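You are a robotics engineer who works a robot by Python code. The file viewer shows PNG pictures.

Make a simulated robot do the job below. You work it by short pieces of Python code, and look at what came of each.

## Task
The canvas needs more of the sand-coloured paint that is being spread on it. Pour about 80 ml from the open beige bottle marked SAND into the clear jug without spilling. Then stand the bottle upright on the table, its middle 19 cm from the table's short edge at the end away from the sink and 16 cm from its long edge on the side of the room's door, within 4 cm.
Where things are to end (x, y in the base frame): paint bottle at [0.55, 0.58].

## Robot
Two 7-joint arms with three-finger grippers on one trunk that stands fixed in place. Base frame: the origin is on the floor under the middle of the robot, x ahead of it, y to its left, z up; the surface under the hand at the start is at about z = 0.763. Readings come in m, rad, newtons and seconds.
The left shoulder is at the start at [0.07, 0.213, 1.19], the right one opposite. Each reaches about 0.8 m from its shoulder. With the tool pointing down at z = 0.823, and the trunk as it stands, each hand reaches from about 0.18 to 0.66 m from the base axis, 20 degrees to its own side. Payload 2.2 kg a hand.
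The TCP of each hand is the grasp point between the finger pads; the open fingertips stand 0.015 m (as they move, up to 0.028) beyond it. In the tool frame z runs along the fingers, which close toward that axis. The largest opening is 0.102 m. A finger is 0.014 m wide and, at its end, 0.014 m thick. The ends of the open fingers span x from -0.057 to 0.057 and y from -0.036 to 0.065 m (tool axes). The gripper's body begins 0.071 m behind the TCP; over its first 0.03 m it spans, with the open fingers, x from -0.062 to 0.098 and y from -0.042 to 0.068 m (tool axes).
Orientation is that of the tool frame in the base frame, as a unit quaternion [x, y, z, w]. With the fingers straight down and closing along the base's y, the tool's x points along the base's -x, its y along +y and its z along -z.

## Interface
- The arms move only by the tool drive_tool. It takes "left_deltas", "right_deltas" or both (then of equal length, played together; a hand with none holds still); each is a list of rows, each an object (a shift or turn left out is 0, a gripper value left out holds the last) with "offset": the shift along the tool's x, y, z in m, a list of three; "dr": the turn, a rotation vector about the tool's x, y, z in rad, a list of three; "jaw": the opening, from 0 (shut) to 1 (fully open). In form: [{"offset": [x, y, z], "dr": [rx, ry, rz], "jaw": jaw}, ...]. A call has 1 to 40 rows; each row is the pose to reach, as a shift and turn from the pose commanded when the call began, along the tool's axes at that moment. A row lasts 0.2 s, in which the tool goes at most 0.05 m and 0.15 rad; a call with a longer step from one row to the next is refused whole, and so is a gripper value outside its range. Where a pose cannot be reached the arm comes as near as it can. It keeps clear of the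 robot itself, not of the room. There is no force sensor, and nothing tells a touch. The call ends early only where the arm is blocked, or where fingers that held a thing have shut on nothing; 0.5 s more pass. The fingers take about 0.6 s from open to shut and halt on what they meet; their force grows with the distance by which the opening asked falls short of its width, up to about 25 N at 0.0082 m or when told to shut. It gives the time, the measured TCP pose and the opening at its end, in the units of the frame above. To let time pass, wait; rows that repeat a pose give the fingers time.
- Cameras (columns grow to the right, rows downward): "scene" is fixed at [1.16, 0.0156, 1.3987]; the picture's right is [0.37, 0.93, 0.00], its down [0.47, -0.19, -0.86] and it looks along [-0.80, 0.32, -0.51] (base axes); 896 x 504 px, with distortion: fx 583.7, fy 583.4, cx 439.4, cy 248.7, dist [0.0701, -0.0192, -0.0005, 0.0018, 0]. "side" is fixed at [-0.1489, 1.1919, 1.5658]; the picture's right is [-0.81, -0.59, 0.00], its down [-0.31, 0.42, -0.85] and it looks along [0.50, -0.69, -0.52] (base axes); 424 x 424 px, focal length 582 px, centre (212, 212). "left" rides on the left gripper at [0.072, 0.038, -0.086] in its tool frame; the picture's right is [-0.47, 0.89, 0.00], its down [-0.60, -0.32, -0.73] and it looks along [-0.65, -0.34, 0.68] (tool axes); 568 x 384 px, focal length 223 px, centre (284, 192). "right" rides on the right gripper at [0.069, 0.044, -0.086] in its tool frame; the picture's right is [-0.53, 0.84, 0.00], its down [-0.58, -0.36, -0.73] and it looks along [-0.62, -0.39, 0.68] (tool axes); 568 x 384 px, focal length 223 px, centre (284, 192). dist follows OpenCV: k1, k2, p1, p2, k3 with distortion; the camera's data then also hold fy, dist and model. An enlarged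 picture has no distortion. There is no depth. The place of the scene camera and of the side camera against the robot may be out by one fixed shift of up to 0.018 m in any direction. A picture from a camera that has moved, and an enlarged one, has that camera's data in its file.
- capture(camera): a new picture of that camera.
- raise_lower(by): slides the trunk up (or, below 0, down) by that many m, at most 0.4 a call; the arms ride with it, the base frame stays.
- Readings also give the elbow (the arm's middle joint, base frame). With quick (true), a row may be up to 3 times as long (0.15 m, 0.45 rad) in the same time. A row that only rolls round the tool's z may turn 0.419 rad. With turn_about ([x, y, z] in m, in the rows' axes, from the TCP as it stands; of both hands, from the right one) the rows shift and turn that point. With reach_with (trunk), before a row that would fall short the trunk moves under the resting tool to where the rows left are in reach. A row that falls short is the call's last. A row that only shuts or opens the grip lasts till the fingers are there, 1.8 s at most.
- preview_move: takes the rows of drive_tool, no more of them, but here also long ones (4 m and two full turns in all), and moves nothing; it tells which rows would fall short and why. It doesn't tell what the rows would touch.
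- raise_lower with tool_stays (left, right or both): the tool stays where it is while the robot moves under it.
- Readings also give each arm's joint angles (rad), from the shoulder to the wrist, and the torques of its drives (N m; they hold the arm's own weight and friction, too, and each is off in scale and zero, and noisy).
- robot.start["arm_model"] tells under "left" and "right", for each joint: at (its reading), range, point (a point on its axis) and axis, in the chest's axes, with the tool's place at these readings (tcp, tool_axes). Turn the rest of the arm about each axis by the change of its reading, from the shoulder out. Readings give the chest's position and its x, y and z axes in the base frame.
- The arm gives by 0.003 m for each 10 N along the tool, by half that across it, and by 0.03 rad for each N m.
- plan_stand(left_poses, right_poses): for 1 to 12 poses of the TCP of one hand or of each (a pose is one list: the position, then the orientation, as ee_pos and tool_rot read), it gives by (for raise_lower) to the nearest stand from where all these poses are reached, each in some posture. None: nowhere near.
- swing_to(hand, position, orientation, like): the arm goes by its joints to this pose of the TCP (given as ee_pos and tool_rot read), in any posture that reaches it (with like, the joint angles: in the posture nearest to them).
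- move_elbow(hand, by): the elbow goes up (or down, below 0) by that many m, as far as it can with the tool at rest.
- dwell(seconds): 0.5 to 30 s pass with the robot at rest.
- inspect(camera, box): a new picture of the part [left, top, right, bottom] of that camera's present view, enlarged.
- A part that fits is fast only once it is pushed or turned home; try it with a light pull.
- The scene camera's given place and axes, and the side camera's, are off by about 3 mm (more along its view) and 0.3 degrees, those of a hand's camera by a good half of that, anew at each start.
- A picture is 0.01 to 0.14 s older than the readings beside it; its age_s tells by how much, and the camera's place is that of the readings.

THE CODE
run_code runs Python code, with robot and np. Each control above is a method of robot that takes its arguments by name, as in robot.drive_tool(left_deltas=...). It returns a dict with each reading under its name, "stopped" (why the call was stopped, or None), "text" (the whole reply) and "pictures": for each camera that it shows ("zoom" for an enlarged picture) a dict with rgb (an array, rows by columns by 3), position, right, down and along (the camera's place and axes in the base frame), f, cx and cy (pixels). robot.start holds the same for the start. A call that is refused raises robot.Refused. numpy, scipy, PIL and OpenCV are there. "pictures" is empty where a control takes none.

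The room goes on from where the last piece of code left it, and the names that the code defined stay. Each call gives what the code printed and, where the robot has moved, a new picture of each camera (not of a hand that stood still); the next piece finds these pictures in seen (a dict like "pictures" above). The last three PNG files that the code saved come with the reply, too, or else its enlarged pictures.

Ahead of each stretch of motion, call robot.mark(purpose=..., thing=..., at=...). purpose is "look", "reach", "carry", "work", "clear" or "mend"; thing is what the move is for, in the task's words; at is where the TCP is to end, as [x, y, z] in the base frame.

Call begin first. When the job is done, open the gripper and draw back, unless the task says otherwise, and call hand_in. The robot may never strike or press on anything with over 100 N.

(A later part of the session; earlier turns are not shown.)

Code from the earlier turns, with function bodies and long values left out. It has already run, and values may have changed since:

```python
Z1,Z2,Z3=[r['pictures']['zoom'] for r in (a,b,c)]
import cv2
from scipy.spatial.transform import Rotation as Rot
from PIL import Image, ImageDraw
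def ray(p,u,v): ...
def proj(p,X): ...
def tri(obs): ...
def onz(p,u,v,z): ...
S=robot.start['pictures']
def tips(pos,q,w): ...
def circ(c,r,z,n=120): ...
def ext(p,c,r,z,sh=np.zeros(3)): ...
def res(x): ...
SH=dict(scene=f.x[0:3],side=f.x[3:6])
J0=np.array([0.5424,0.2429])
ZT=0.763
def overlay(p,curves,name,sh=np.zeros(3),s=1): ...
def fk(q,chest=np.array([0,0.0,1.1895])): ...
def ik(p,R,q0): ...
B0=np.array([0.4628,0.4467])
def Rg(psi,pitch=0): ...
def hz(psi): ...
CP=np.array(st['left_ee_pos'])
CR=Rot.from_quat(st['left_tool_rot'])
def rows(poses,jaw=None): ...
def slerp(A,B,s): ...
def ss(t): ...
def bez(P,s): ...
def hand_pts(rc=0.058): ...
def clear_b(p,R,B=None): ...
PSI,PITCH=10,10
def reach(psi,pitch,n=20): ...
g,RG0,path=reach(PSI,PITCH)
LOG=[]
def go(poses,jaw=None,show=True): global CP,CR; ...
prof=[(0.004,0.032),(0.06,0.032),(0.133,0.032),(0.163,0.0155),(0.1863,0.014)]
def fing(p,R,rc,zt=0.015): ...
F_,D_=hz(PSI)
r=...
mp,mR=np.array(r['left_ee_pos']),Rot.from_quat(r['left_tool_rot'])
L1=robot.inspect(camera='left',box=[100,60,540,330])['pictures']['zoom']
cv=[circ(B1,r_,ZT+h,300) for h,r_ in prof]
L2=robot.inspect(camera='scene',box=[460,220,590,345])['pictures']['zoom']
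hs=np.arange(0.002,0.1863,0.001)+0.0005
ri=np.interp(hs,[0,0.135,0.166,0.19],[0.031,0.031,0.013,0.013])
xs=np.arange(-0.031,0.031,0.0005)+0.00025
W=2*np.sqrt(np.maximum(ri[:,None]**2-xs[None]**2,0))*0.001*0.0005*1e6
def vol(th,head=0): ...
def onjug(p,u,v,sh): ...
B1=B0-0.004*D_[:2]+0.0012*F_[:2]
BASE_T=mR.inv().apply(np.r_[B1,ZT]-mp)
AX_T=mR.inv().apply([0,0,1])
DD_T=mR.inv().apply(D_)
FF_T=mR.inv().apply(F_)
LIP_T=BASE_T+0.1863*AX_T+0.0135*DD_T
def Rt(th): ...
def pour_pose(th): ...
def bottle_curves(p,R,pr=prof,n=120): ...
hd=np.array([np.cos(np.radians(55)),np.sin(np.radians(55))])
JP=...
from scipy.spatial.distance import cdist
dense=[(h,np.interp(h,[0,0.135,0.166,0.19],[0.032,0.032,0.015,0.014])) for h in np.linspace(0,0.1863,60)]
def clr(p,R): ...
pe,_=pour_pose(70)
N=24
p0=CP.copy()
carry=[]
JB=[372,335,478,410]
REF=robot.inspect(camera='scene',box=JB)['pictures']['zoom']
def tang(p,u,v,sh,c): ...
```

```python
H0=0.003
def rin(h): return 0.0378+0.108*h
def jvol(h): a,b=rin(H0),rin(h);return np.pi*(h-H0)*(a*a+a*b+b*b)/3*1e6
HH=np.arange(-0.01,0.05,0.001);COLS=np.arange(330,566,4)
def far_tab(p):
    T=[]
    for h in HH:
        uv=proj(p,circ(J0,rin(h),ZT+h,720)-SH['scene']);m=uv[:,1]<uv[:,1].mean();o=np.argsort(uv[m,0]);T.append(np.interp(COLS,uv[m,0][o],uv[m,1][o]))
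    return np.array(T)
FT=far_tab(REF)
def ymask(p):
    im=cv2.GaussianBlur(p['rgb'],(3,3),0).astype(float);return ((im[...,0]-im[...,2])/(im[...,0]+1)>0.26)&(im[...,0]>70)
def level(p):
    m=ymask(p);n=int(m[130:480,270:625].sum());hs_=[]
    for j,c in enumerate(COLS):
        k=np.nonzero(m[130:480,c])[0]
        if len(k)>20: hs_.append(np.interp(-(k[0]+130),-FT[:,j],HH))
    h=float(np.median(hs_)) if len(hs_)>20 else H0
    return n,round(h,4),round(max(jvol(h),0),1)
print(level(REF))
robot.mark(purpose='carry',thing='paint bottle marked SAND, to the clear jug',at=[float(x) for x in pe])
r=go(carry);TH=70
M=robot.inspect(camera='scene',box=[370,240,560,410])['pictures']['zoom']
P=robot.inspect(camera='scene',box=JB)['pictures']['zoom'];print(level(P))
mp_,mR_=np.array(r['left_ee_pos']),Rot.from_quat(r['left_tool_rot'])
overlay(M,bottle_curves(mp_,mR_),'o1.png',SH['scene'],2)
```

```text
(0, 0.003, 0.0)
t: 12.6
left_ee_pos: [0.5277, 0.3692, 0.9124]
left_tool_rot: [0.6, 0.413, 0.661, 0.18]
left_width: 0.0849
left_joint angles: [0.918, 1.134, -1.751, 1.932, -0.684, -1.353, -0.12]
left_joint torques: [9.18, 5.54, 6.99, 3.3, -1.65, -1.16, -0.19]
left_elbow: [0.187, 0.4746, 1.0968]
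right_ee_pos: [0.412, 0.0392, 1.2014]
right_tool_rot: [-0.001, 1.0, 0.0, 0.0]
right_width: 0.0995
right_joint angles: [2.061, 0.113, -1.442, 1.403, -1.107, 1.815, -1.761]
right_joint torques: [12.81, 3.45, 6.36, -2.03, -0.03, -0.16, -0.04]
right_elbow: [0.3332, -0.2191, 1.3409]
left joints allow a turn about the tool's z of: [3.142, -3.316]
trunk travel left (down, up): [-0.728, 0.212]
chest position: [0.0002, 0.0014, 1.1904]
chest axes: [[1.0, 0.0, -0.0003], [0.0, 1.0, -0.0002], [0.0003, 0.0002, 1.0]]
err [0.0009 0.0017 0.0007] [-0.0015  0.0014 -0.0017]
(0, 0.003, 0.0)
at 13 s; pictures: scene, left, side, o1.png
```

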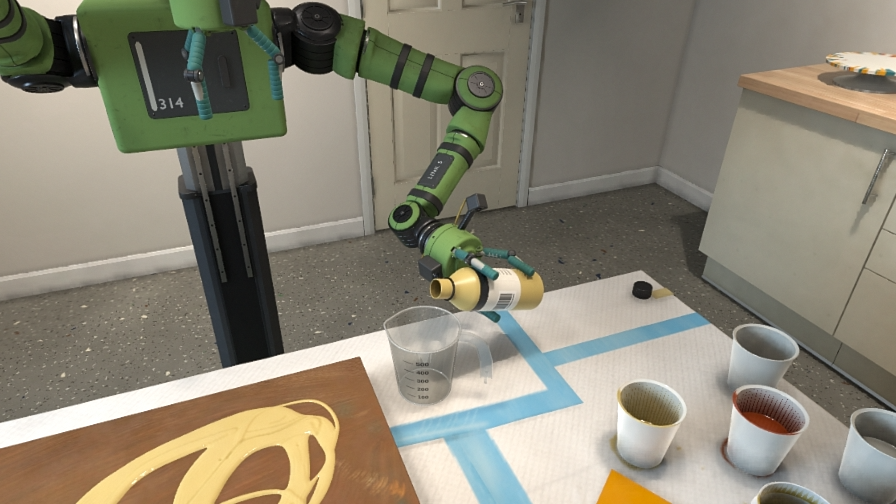

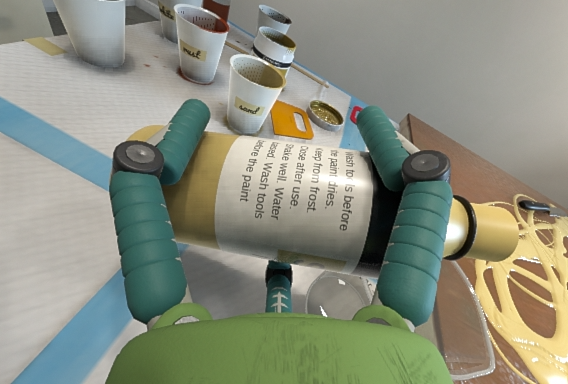

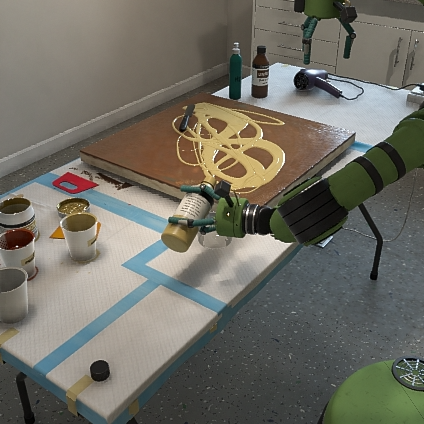

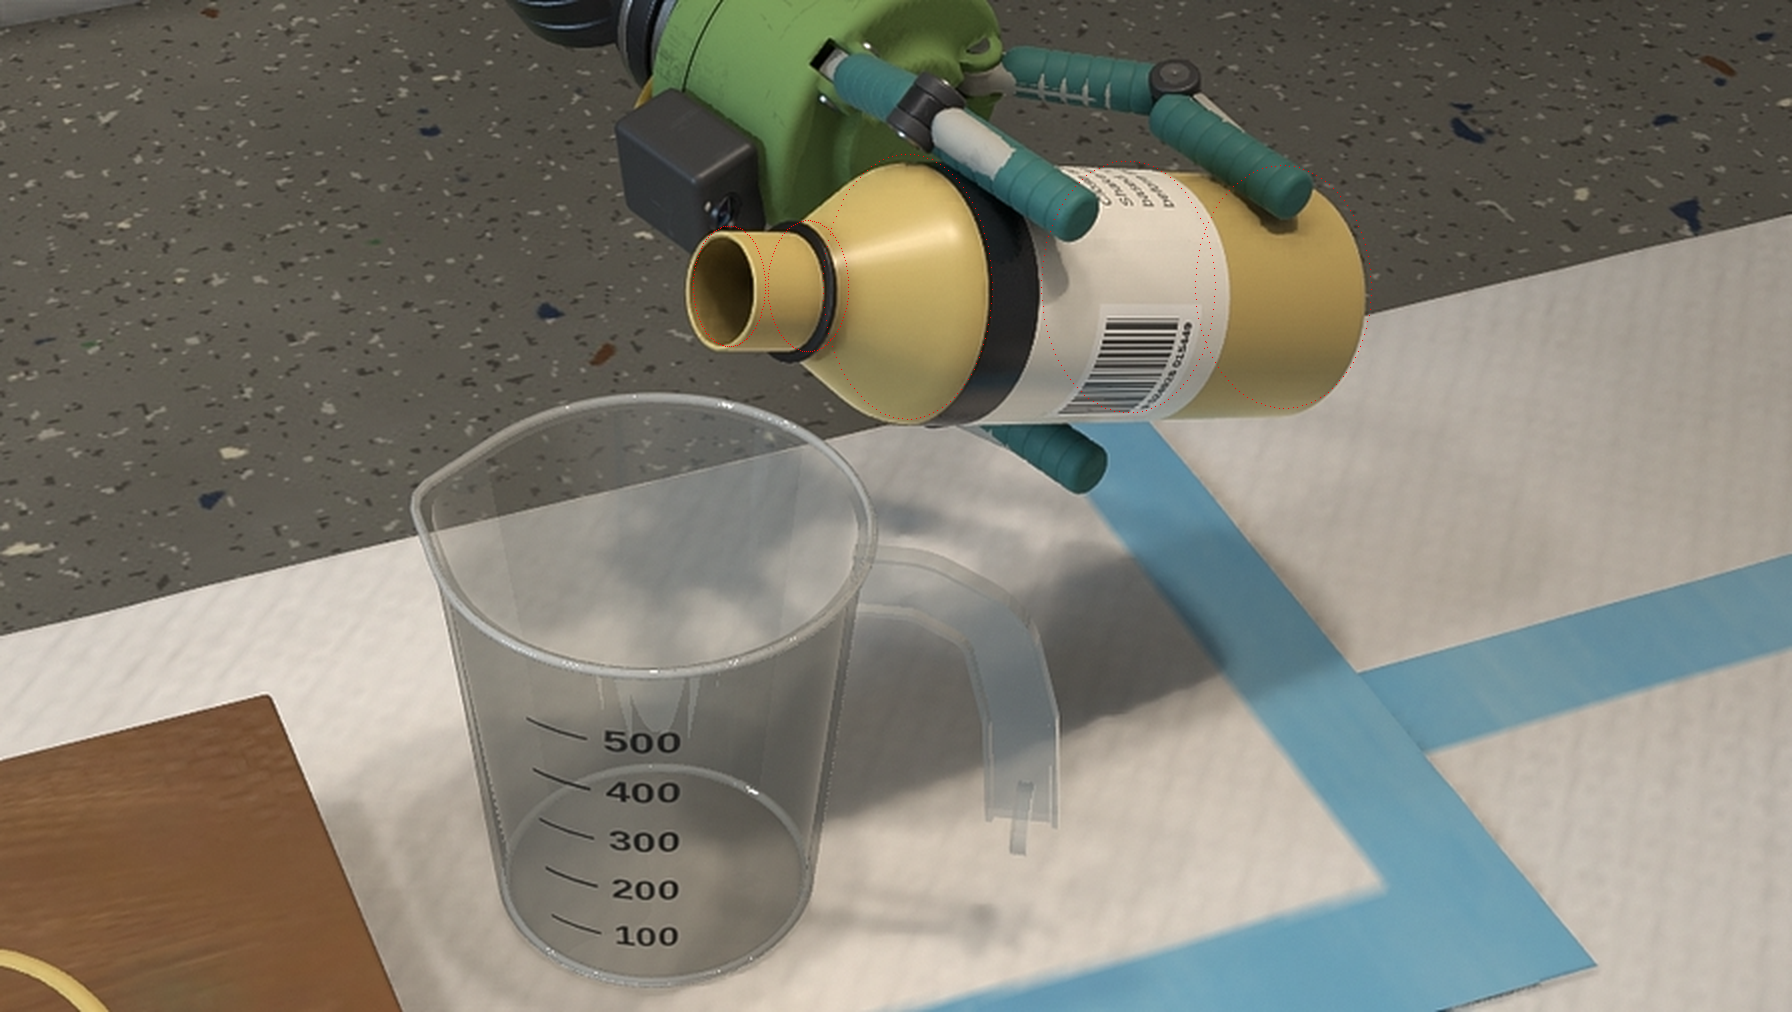

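```python
def tilt(to,n):
    global TH
    r=go([pour_pose(TH+(to-TH)*t) for t in np.arange(1,n+1)/n],show=False);TH=to;return r
HIST=[]
def look(t=None):
    z=robot.inspect(camera='scene',box=JB);P=z['pictures']['zoom'];m=ymask(P);sw=m[10:100,300:600].sum()/90
    lv=level(P);HIST.append((t,TH,lv,sw,P));print(t,z.get('t'),TH,lv,'stream px',round(sw,1));return lv,sw
robot.mark(purpose='work',thing='pour about 80 ml of sand paint into the clear jug',at=[float(x) for x in pour_pose(84)[0]])
for to,n in [(76,5),(78.5,3),(81,3),(83.5,3),(86,3)]:
    r=tilt(to,n);lv,sw=look(r['t'])
    if lv[0]>30 or sw>0.5: break
M=robot.inspect(camera='scene',box=[370,260,500,410])['pictures']['zoom']
Image.fromarray(HIST[-1][-1]['rgb']).save('o1.png');Image.fromarray(M['rgb']).save('o2.png')
```

```text
15.4 None 76 (0, 0.003, 0.0) stream px 0.0
17.0 None 78.5 (0, 0.003, 0.0) stream px 0.0
18.4 None 81 (0, 0.003, 0.0) stream px 0.0
19.9 None 83.5 (0, 0.003, 0.0) stream px 0.0
21.4 None 86 (0, 0.003, 0.0) stream px 0.0
at 22 s; pictures: scene, left, side, o1.png, o2.png
```

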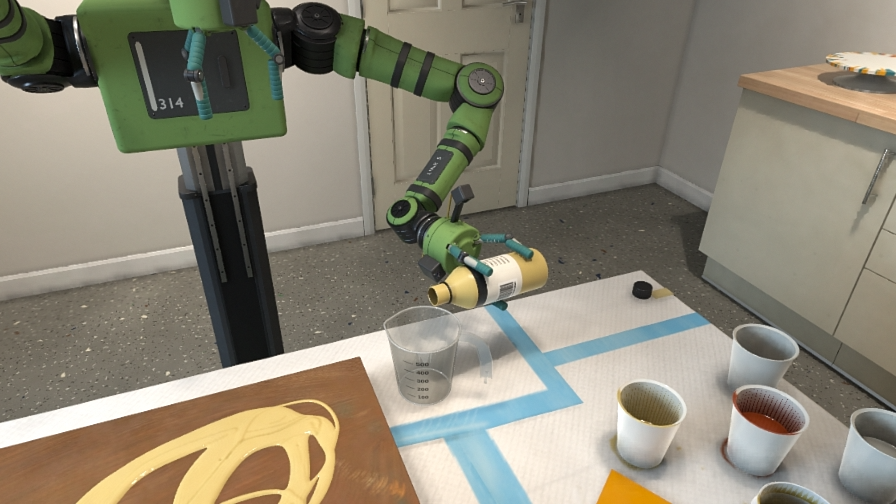

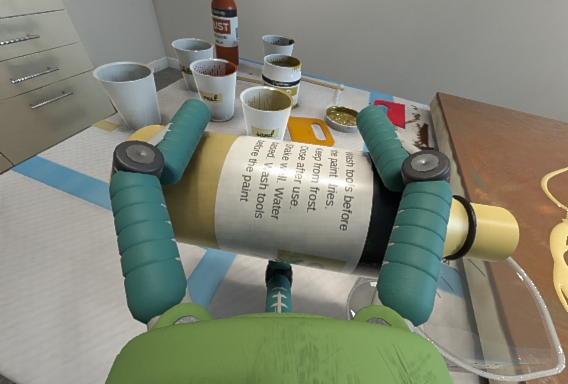

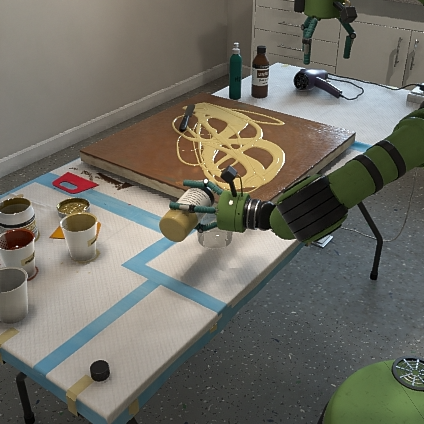

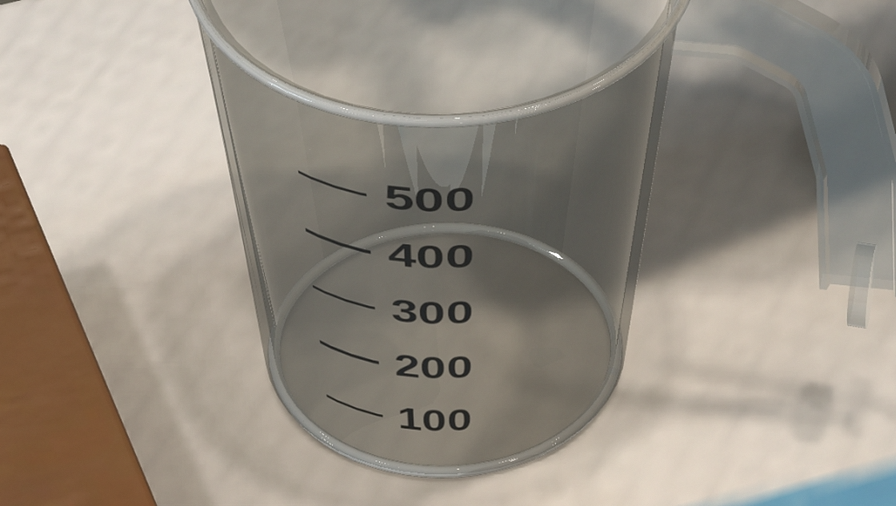

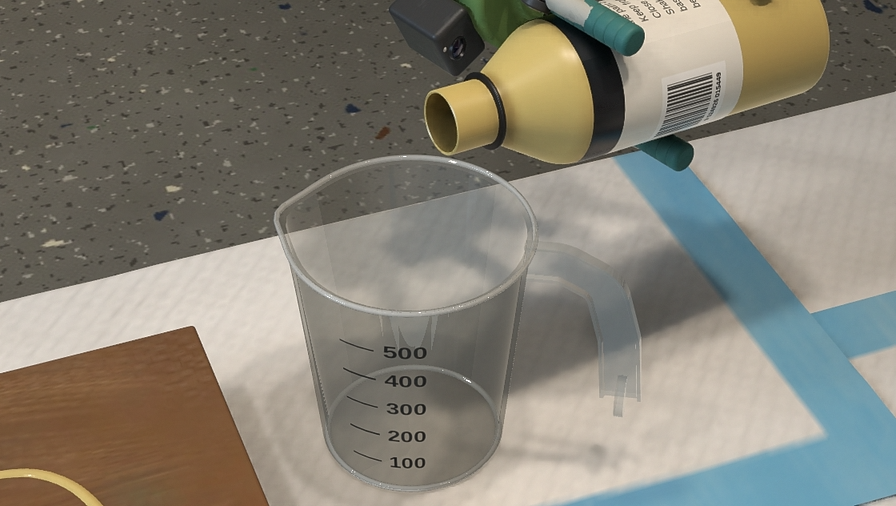

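```python
a=robot.inspect(camera='scene',box=[410,270,480,320])
print(proj(S['right'],CP+CR.apply(LIP_T)))
b=robot.inspect(camera='right',box=[420,0,510,65])
for r_ in LOG: print(r_['t'],r_['left_joint torques'])
```

```text
[[468.5857  30.514 ]]
4.4 [2.91, 9.27, 3.66, 2.21, -0.8, -1.27, -0.2]
6.1 [5.81, 8.69, 5.14, 1.69, -0.55, -1.09, -0.19]
7.3 [3.99, 8.39, 4.03, 1.64, -0.49, -0.93, -0.06]
12.6 [9.18, 5.54, 6.99, 3.3, -1.65, -1.16, -0.19]
15.4 [9.72, 4.43, 6.67, 3.01, -1.75, -1.18, -0.19]
17.0 [8.77, 4.48, 6.72, 3.03, -1.77, -1.18, -0.17]
18.4 [9.61, 4.97, 6.79, 2.97, -1.61, -1.01, -0.19]
19.9 [9.29, 4.39, 6.66, 2.81, -1.79, -1.15, -0.22]
21.4 [9.49, 4.65, 6.73, 3.08, -1.8, -1.15, -0.19]
at 24 s; pictures: 049_zoom.png, 050_zoom.png
```

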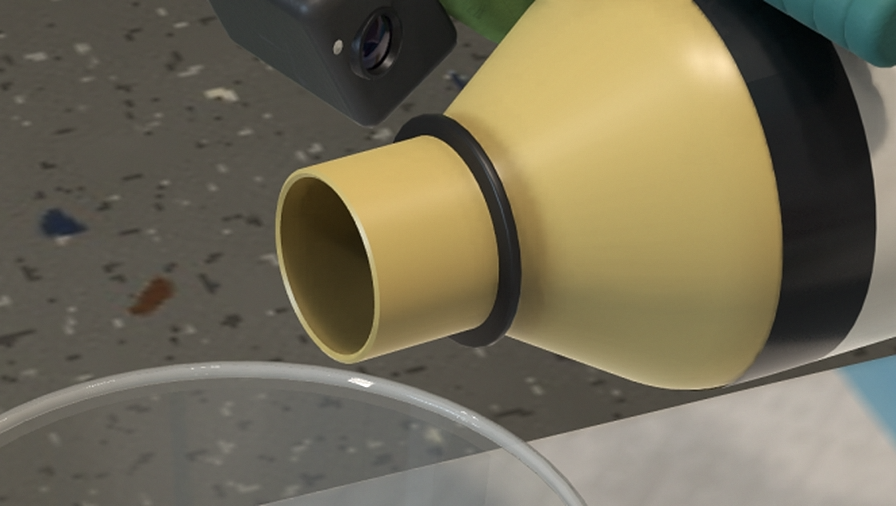

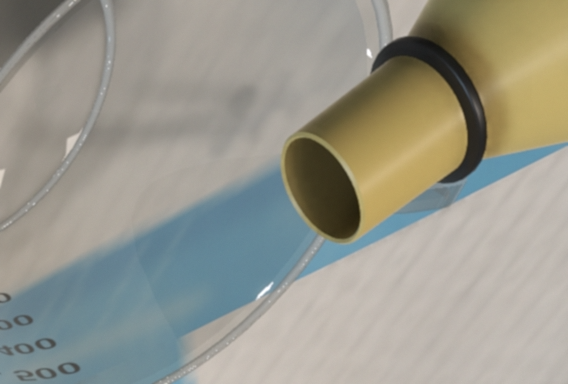

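```python
for to,n in [(88,3),(90,3),(92,3),(94,3)]:
    r=tilt(to,n);lv,sw=look(r['t'])
    if lv[0]>30 or sw>0.5: break
M=robot.inspect(camera='scene',box=[370,260,500,410])['pictures']['zoom']
Image.fromarray(HIST[-1][-1]['rgb']).save('o1.png');Image.fromarray(M['rgb']).save('o2.png')
```

```text
25.3 None 88 (0, 0.003, 0.0) stream px 0.0
26.4 None 90 (0, 0.003, 0.0) stream px 0.0
27.4 None 92 (0, 0.003, 0.0) stream px 0.0
28.9 None 94 (37871, -0.001, 0) stream px 13.8
at 30 s; pictures: scene, left, side, o1.png, o2.png
```

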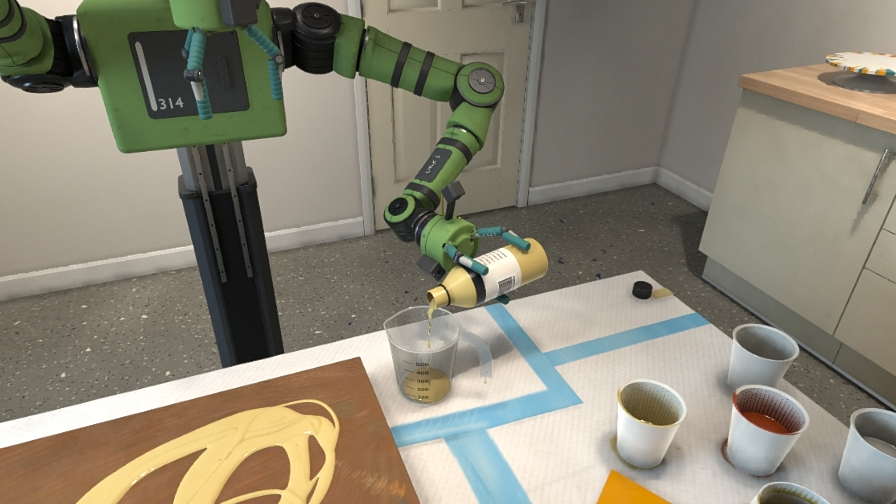

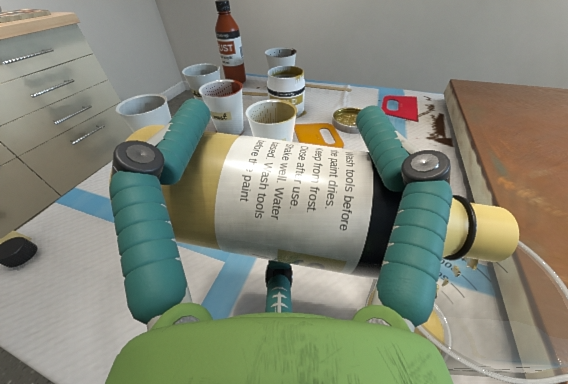

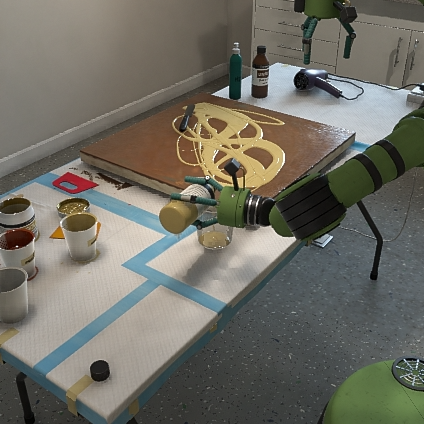

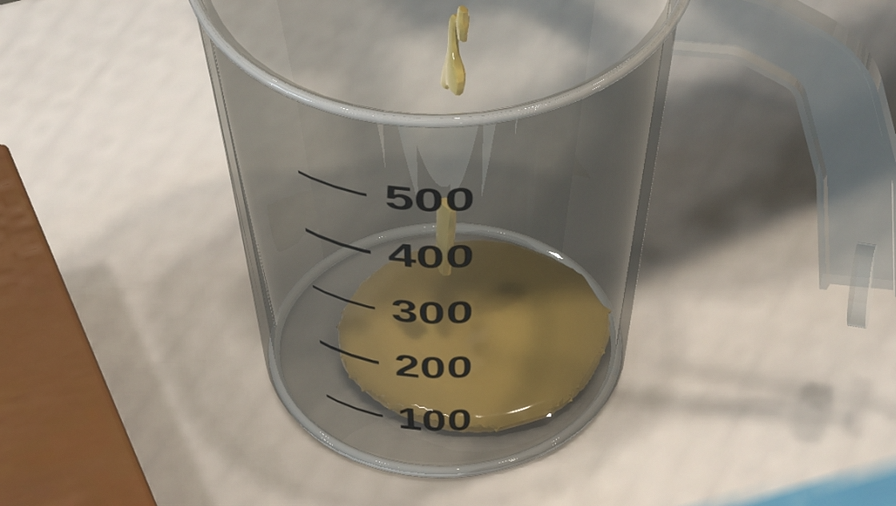

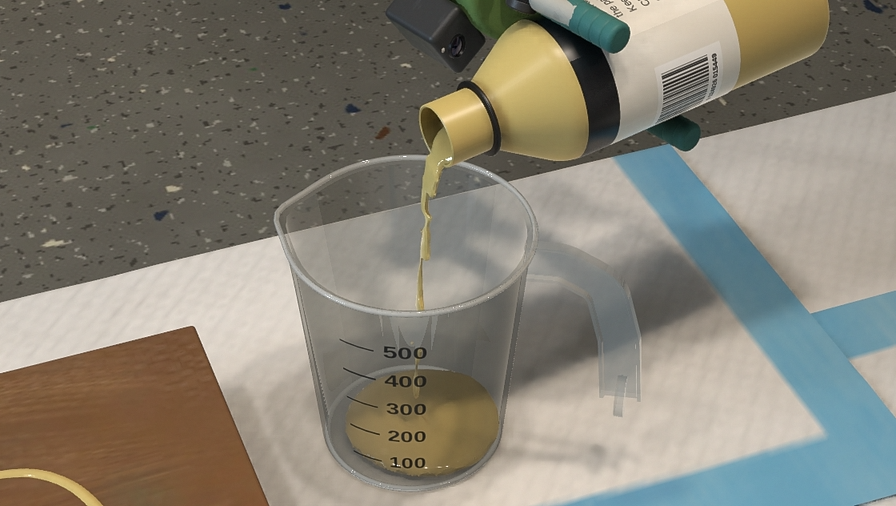

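```python
TV=[];lv,sw=look(None)
if lv[2]<66:
    for i in range(40):
        rate=None
        if len(TV)>=3:
            a=np.array(TV[-4:]);rate=max(np.polyfit(a[:,0],a[:,1],1)[0],0)
        if rate is not None and rate<3.5 and TH<108 and (lv[2]<62 or rate<1.5): r=tilt(TH+1,2)
        else: r=robot.dwell(seconds=0.5)
        lv,sw=look(r['t']);TV.append((r['t'],lv[2]))
        a=np.array(TV[-4:]);rate=max(np.polyfit(a[:,0],a[:,1],1)[0],0) if len(TV)>1 else 8
        if lv[2]+rate*1.2>=75: break
t0=TH
r=go([pour_pose(t0+(76-t0)*s) for s in (0.25,0.5,0.72,0.9,1.0)],show=False);TH=76
lv,sw=look(r['t'])
M=robot.inspect(camera='scene',box=[370,260,500,410])['pictures']['zoom']
Image.fromarray(HIST[-2][-1]['rgb']).save('o0.png');Image.fromarray(HIST[-1][-1]['rgb']).save('o1.png');Image.fromarray(M['rgb']).save('o2.png')
```

```text
None None 94 (73419, 0.0129, 46.4) stream px 3.2
34.6 None 94 (74065, 0.0132, 47.7) stream px 2.5
35.7 None 94 (74473, 0.0137, 50.4) stream px 2.2
36.8 None 94 (75381, 0.0143, 53.5) stream px 0.2
38.1 None 95 (76331, 0.015, 56.4) stream px 2.9
39.5 None 96 (77869, 0.0163, 63.1) stream px 10.5
40.5 None 96 (78701, 0.0168, 65.5) stream px 0.0
41.6 None 96 (79864, 0.018, 71.2) stream px 3.7
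43.7 None 76 (80321, 0.0181, 71.8) stream px 0.0
at 45 s; pictures: scene, left, side, o0.png, o1.png, o2.png
```

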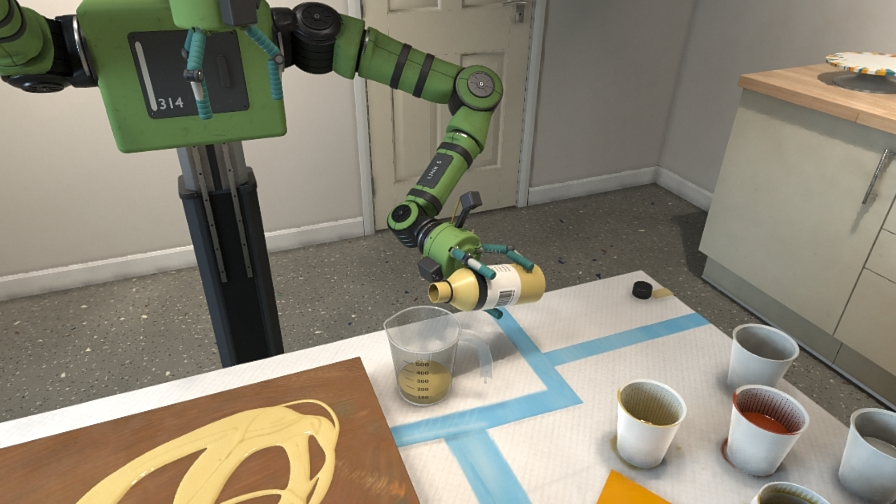

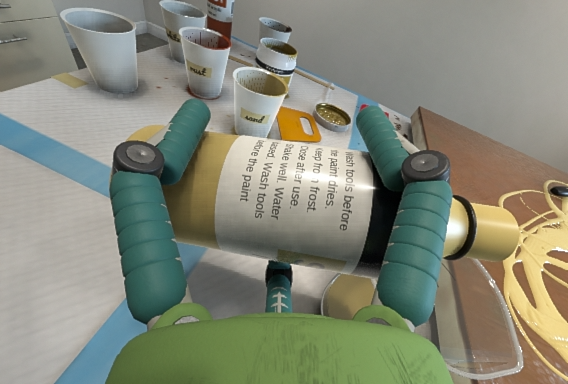

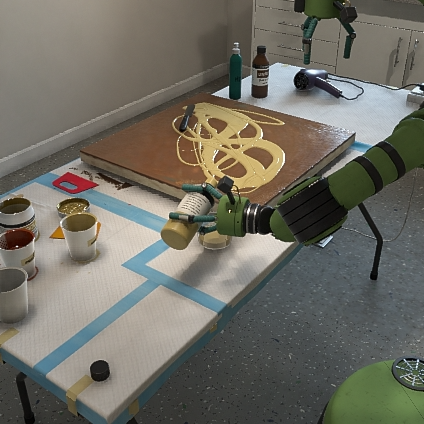

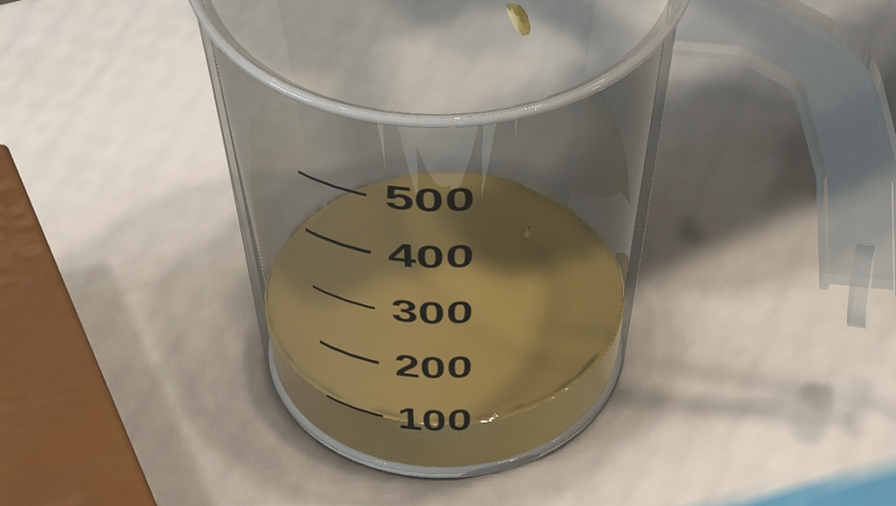

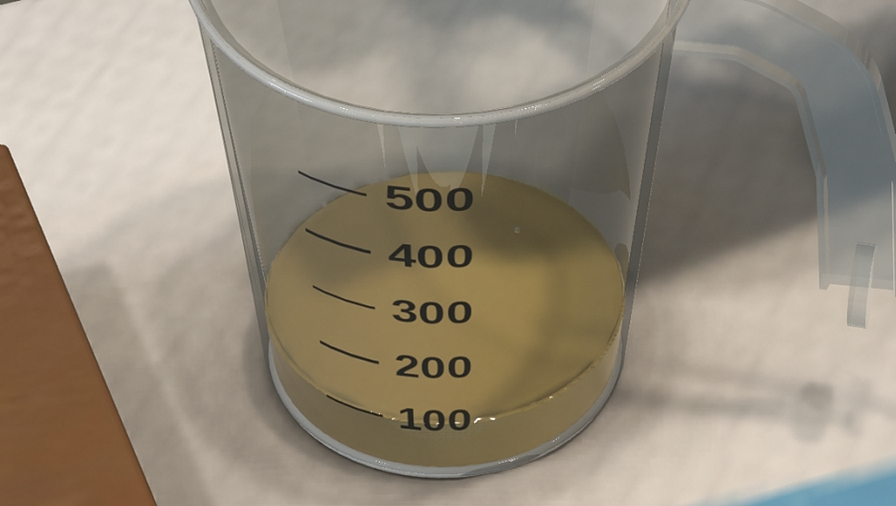

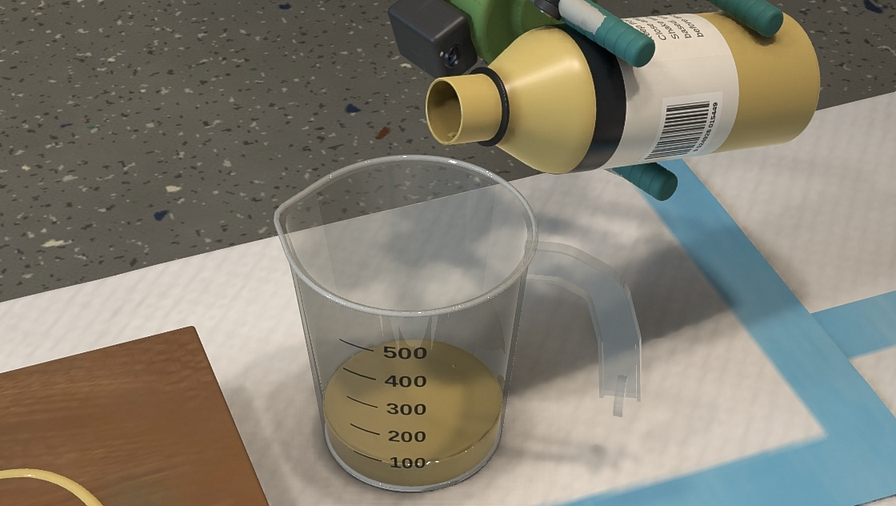

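```python
lv,sw=look()
A1=robot.inspect(camera='scene',box=[390,355,460,408])['pictures']['zoom']
A2=robot.inspect(camera='right',box=[385,0,490,75])['pictures']['zoom']
A3=robot.inspect(camera='side',box=[185,210,245,270])['pictures']['zoom']
cv=[circ(J0,rin(h),ZT+h,100) for h in (0.003,lv[1])]
overlay(A1,cv,'o1.png',SH['scene'],2);overlay(A2,cv,'o2.png',s=2);overlay(A3,cv,'o3.png',SH['side'],2)
```

```text
None None 76 (81255, 0.0188, 75.6) stream px 0.0
at 45 s; pictures: o1.png, o2.png, o3.png
```

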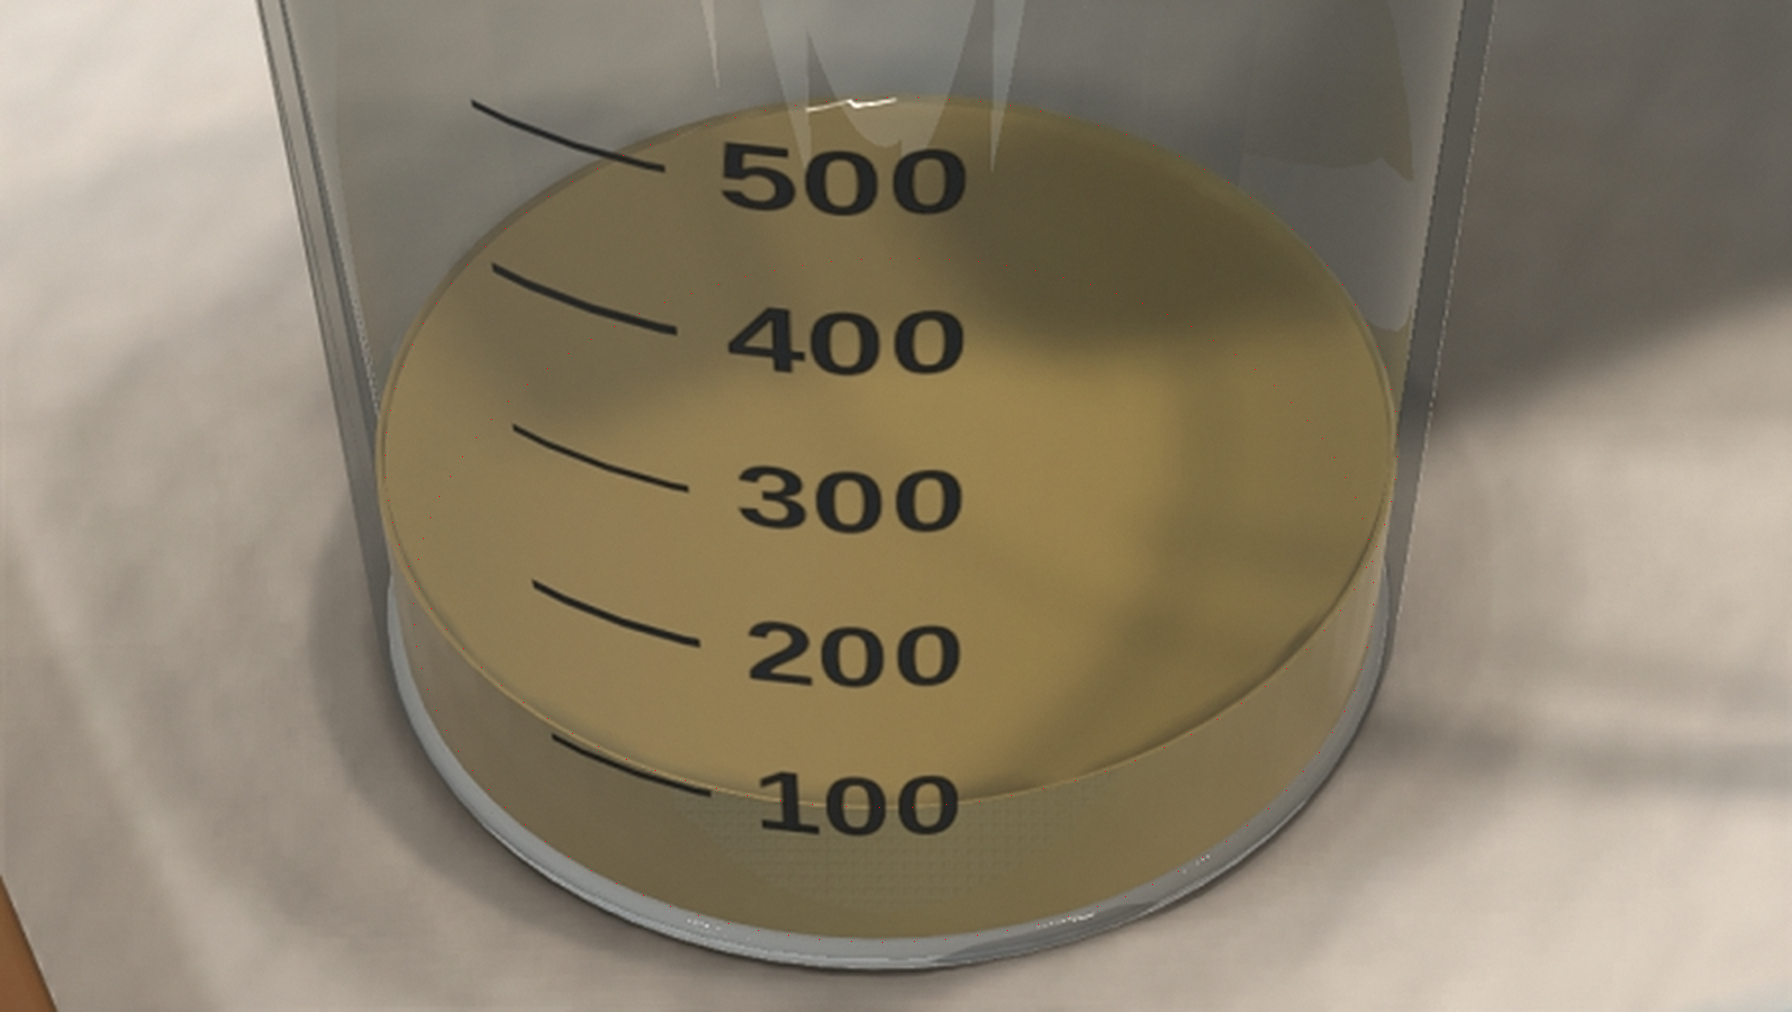

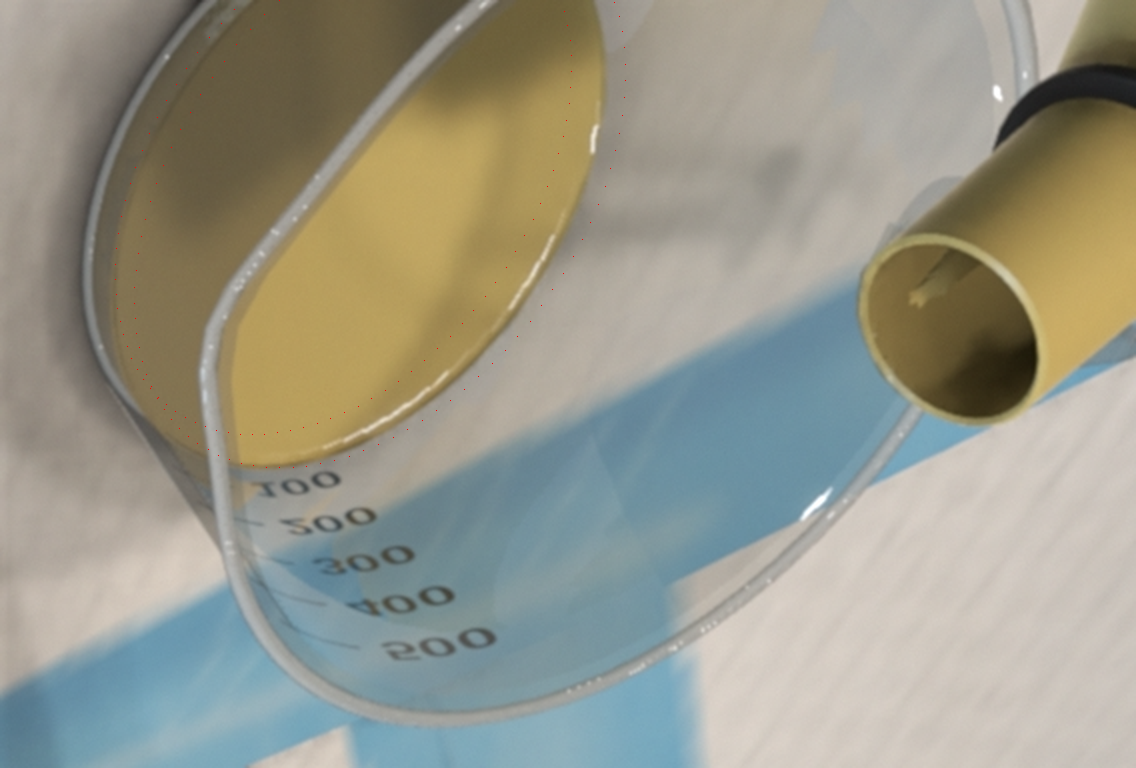

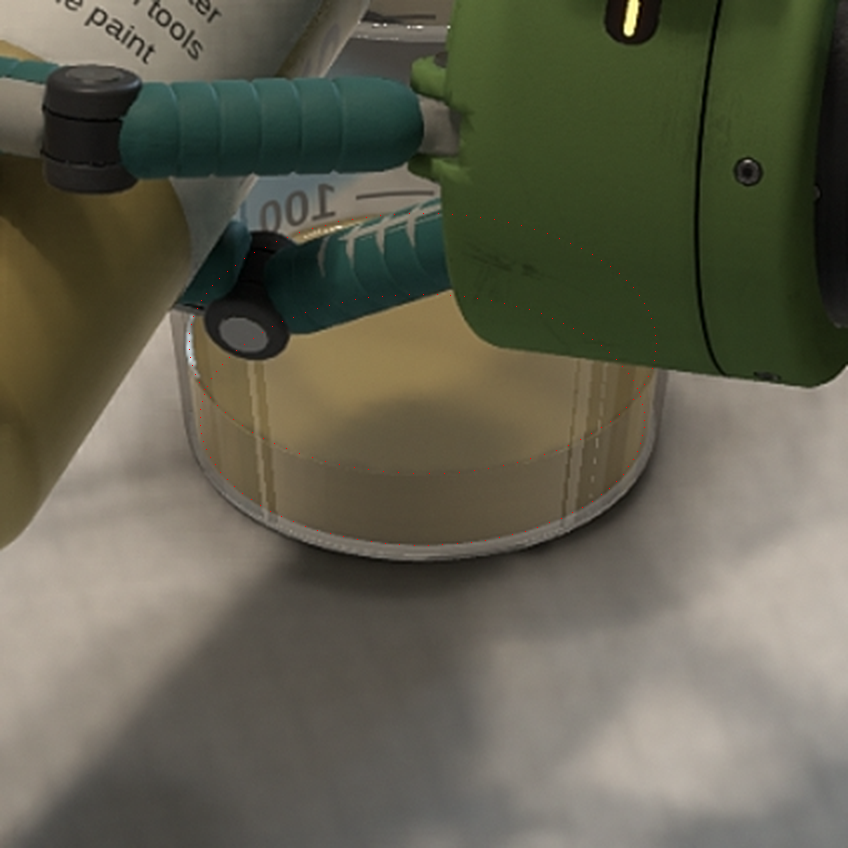

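```python
TGT=np.array([0.549,0.58]);RP=Rg(15,PITCH)
pp_=np.r_[TGT,ZT]-RP.apply(BASE_T);pp_[2]=0.8388
p0=CP.copy();N=26;place=[]
for t in np.arange(1,N+1)/N:
    th=76*(1-ss(t/0.66));s=ss((t-0.17)/0.83)
    p=bez([p0,p0+[0.008,0.09,0.0],pp_+[0,0,0.075],pp_+[0,0,0.03],pp_],s)
    R=Rot.from_rotvec([0,0,np.radians(5)*ss((t-0.17)/0.6)])*Rt(th);place.append((p,R))
    print(round(th),p,[float(x) for x in clr(p,R)])
pv=robot.preview_move(left_deltas=rows(place))['text'];print(pv)
if 'every row' in pv and min(min(clr(p,R)[:2]) for p,R in place)>0.012:
    robot.mark(purpose='carry',thing='paint bottle, upright to its place on the table',at=[float(x) for x in pp_])
    r=go(place)
    mp_,mR_=np.array(r['left_ee_pos']),Rot.from_quat(r['left_tool_rot']);print('base',mp_+mR_.apply(BASE_T),mR_.apply(AX_T))
    A1=robot.inspect(camera='scene',box=[550,225,690,360])['pictures']['zoom'];overlay(A1,bottle_curves(mp_,mR_),'o1.png',SH['scene'],2)
    A2=robot.inspect(camera='side',box=[40,220,170,350])['pictures']['zoom'];overlay(A2,bottle_curves(mp_,mR_),'o2.png',SH['side'],2)
```

```text
75 [0.5266 0.3683 0.9179] [0.015, 0.049, 0.094]
73 [0.5266 0.3683 0.9179] [0.017, 0.047, 0.092]
70 [0.5266 0.3683 0.9179] [0.02, 0.044, 0.088]
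66 [0.5266 0.3683 0.9179] [0.024, 0.04, 0.084]
60 [0.5267 0.3691 0.9179] [0.028, 0.036, 0.079]
55 [0.5271 0.3739 0.9179] [0.035, 0.036, 0.075]
48 [0.528  0.3829 0.9179] [0.045, 0.039, 0.071]
42 [0.5293 0.3959 0.9178] [0.058, 0.047, 0.068]
35 [0.531  0.4126 0.9174] [0.074, 0.059, 0.066]
29 [0.5331 0.4323 0.9167] [0.094, 0.075, 0.065]
22 [0.5356 0.4543 0.9153] [0.116, 0.094, 0.064]
16 [0.5383 0.4773 0.9132] [0.133, 0.115, 0.064]
11 [0.5411 0.5002 0.9101] [0.15, 0.134, 0.063]
7 [0.5437 0.5218 0.9058] [0.167, 0.153, 0.061]
3 [0.5461 0.541  0.9004] [0.182, 0.169, 0.057]
1 [0.5482 0.5571 0.894 ] [0.196, 0.181, 0.053]
0 [0.5498 0.5698 0.8867] [0.207, 0.191, 0.046]
0 [0.551  0.579  0.8789] [0.216, 0.197, 0.038]
0 [0.5518 0.5852 0.871 ] [0.222, 0.202, 0.03]
0 [0.5523 0.5889 0.8633] [0.225, 0.204, 0.023]
0 [0.5526 0.5909 0.8563] [0.227, 0.206, 0.015]
0 [0.5527 0.5917 0.8502] [0.228, 0.206, 0.009]
0 [0.5527 0.592  0.8453] [0.228, 0.207, 0.005]
0 [0.5527 0.5921 0.8418] [0.228, 0.207, 0.001]
0 [0.5527 0.5921 0.8396] [0.228, 0.207, -0.001]
0 [0.5527 0.5921 0.8388] [0.228, 0.207, -0.002]
every row is in reach
t: 50.3
left_ee_pos: [0.5536, 0.5917, 0.8411]
left_tool_rot: [0.293, 0.709, 0.392, 0.508]
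left_width: 0.0849
left_joint angles: [0.749, 1.166, -1.6, 1.061, -1.272, -0.67, 1.979]
left_joint torques: [8.48, 10.07, 6.06, -0.23, -0.08, -1.84, -0.16]
left_elbow: [0.1672, 0.4793, 1.083]
right_ee_pos: [0.4119, 0.0393, 1.2015]
right_tool_rot: [-0.001, 1.0, 0.0, 0.0]
right_width: 0.0995
right_joint angles: [2.061, 0.113, -1.443, 1.403, -1.108, 1.815, -1.761]
right_joint torques: [13.2, 2.93, 6.64, -1.93, 0.08, -0.2, 0.0]
right_elbow: [0.3339, -0.2181, 1.3363]
left joints allow a turn about the tool's z of: [5.061, -1.047]
trunk travel left (down, up): [-0.728, 0.212]
chest position: [0.0001, 0.0015, 1.1907]
chest axes: [[1.0, 0.0, -0.0002], [0.0, 1.0, -0.0003], [0.0002, 0.0003, 1.0]]
err [ 0.0009 -0.0004  0.0023] [0.001  0.0035 0.0032]
base [0.5496 0.5797 0.7634] [ 0.0066 -0.0008  1.    ]
at 51 s; pictures: scene, left, side, o1.png, o2.png
```

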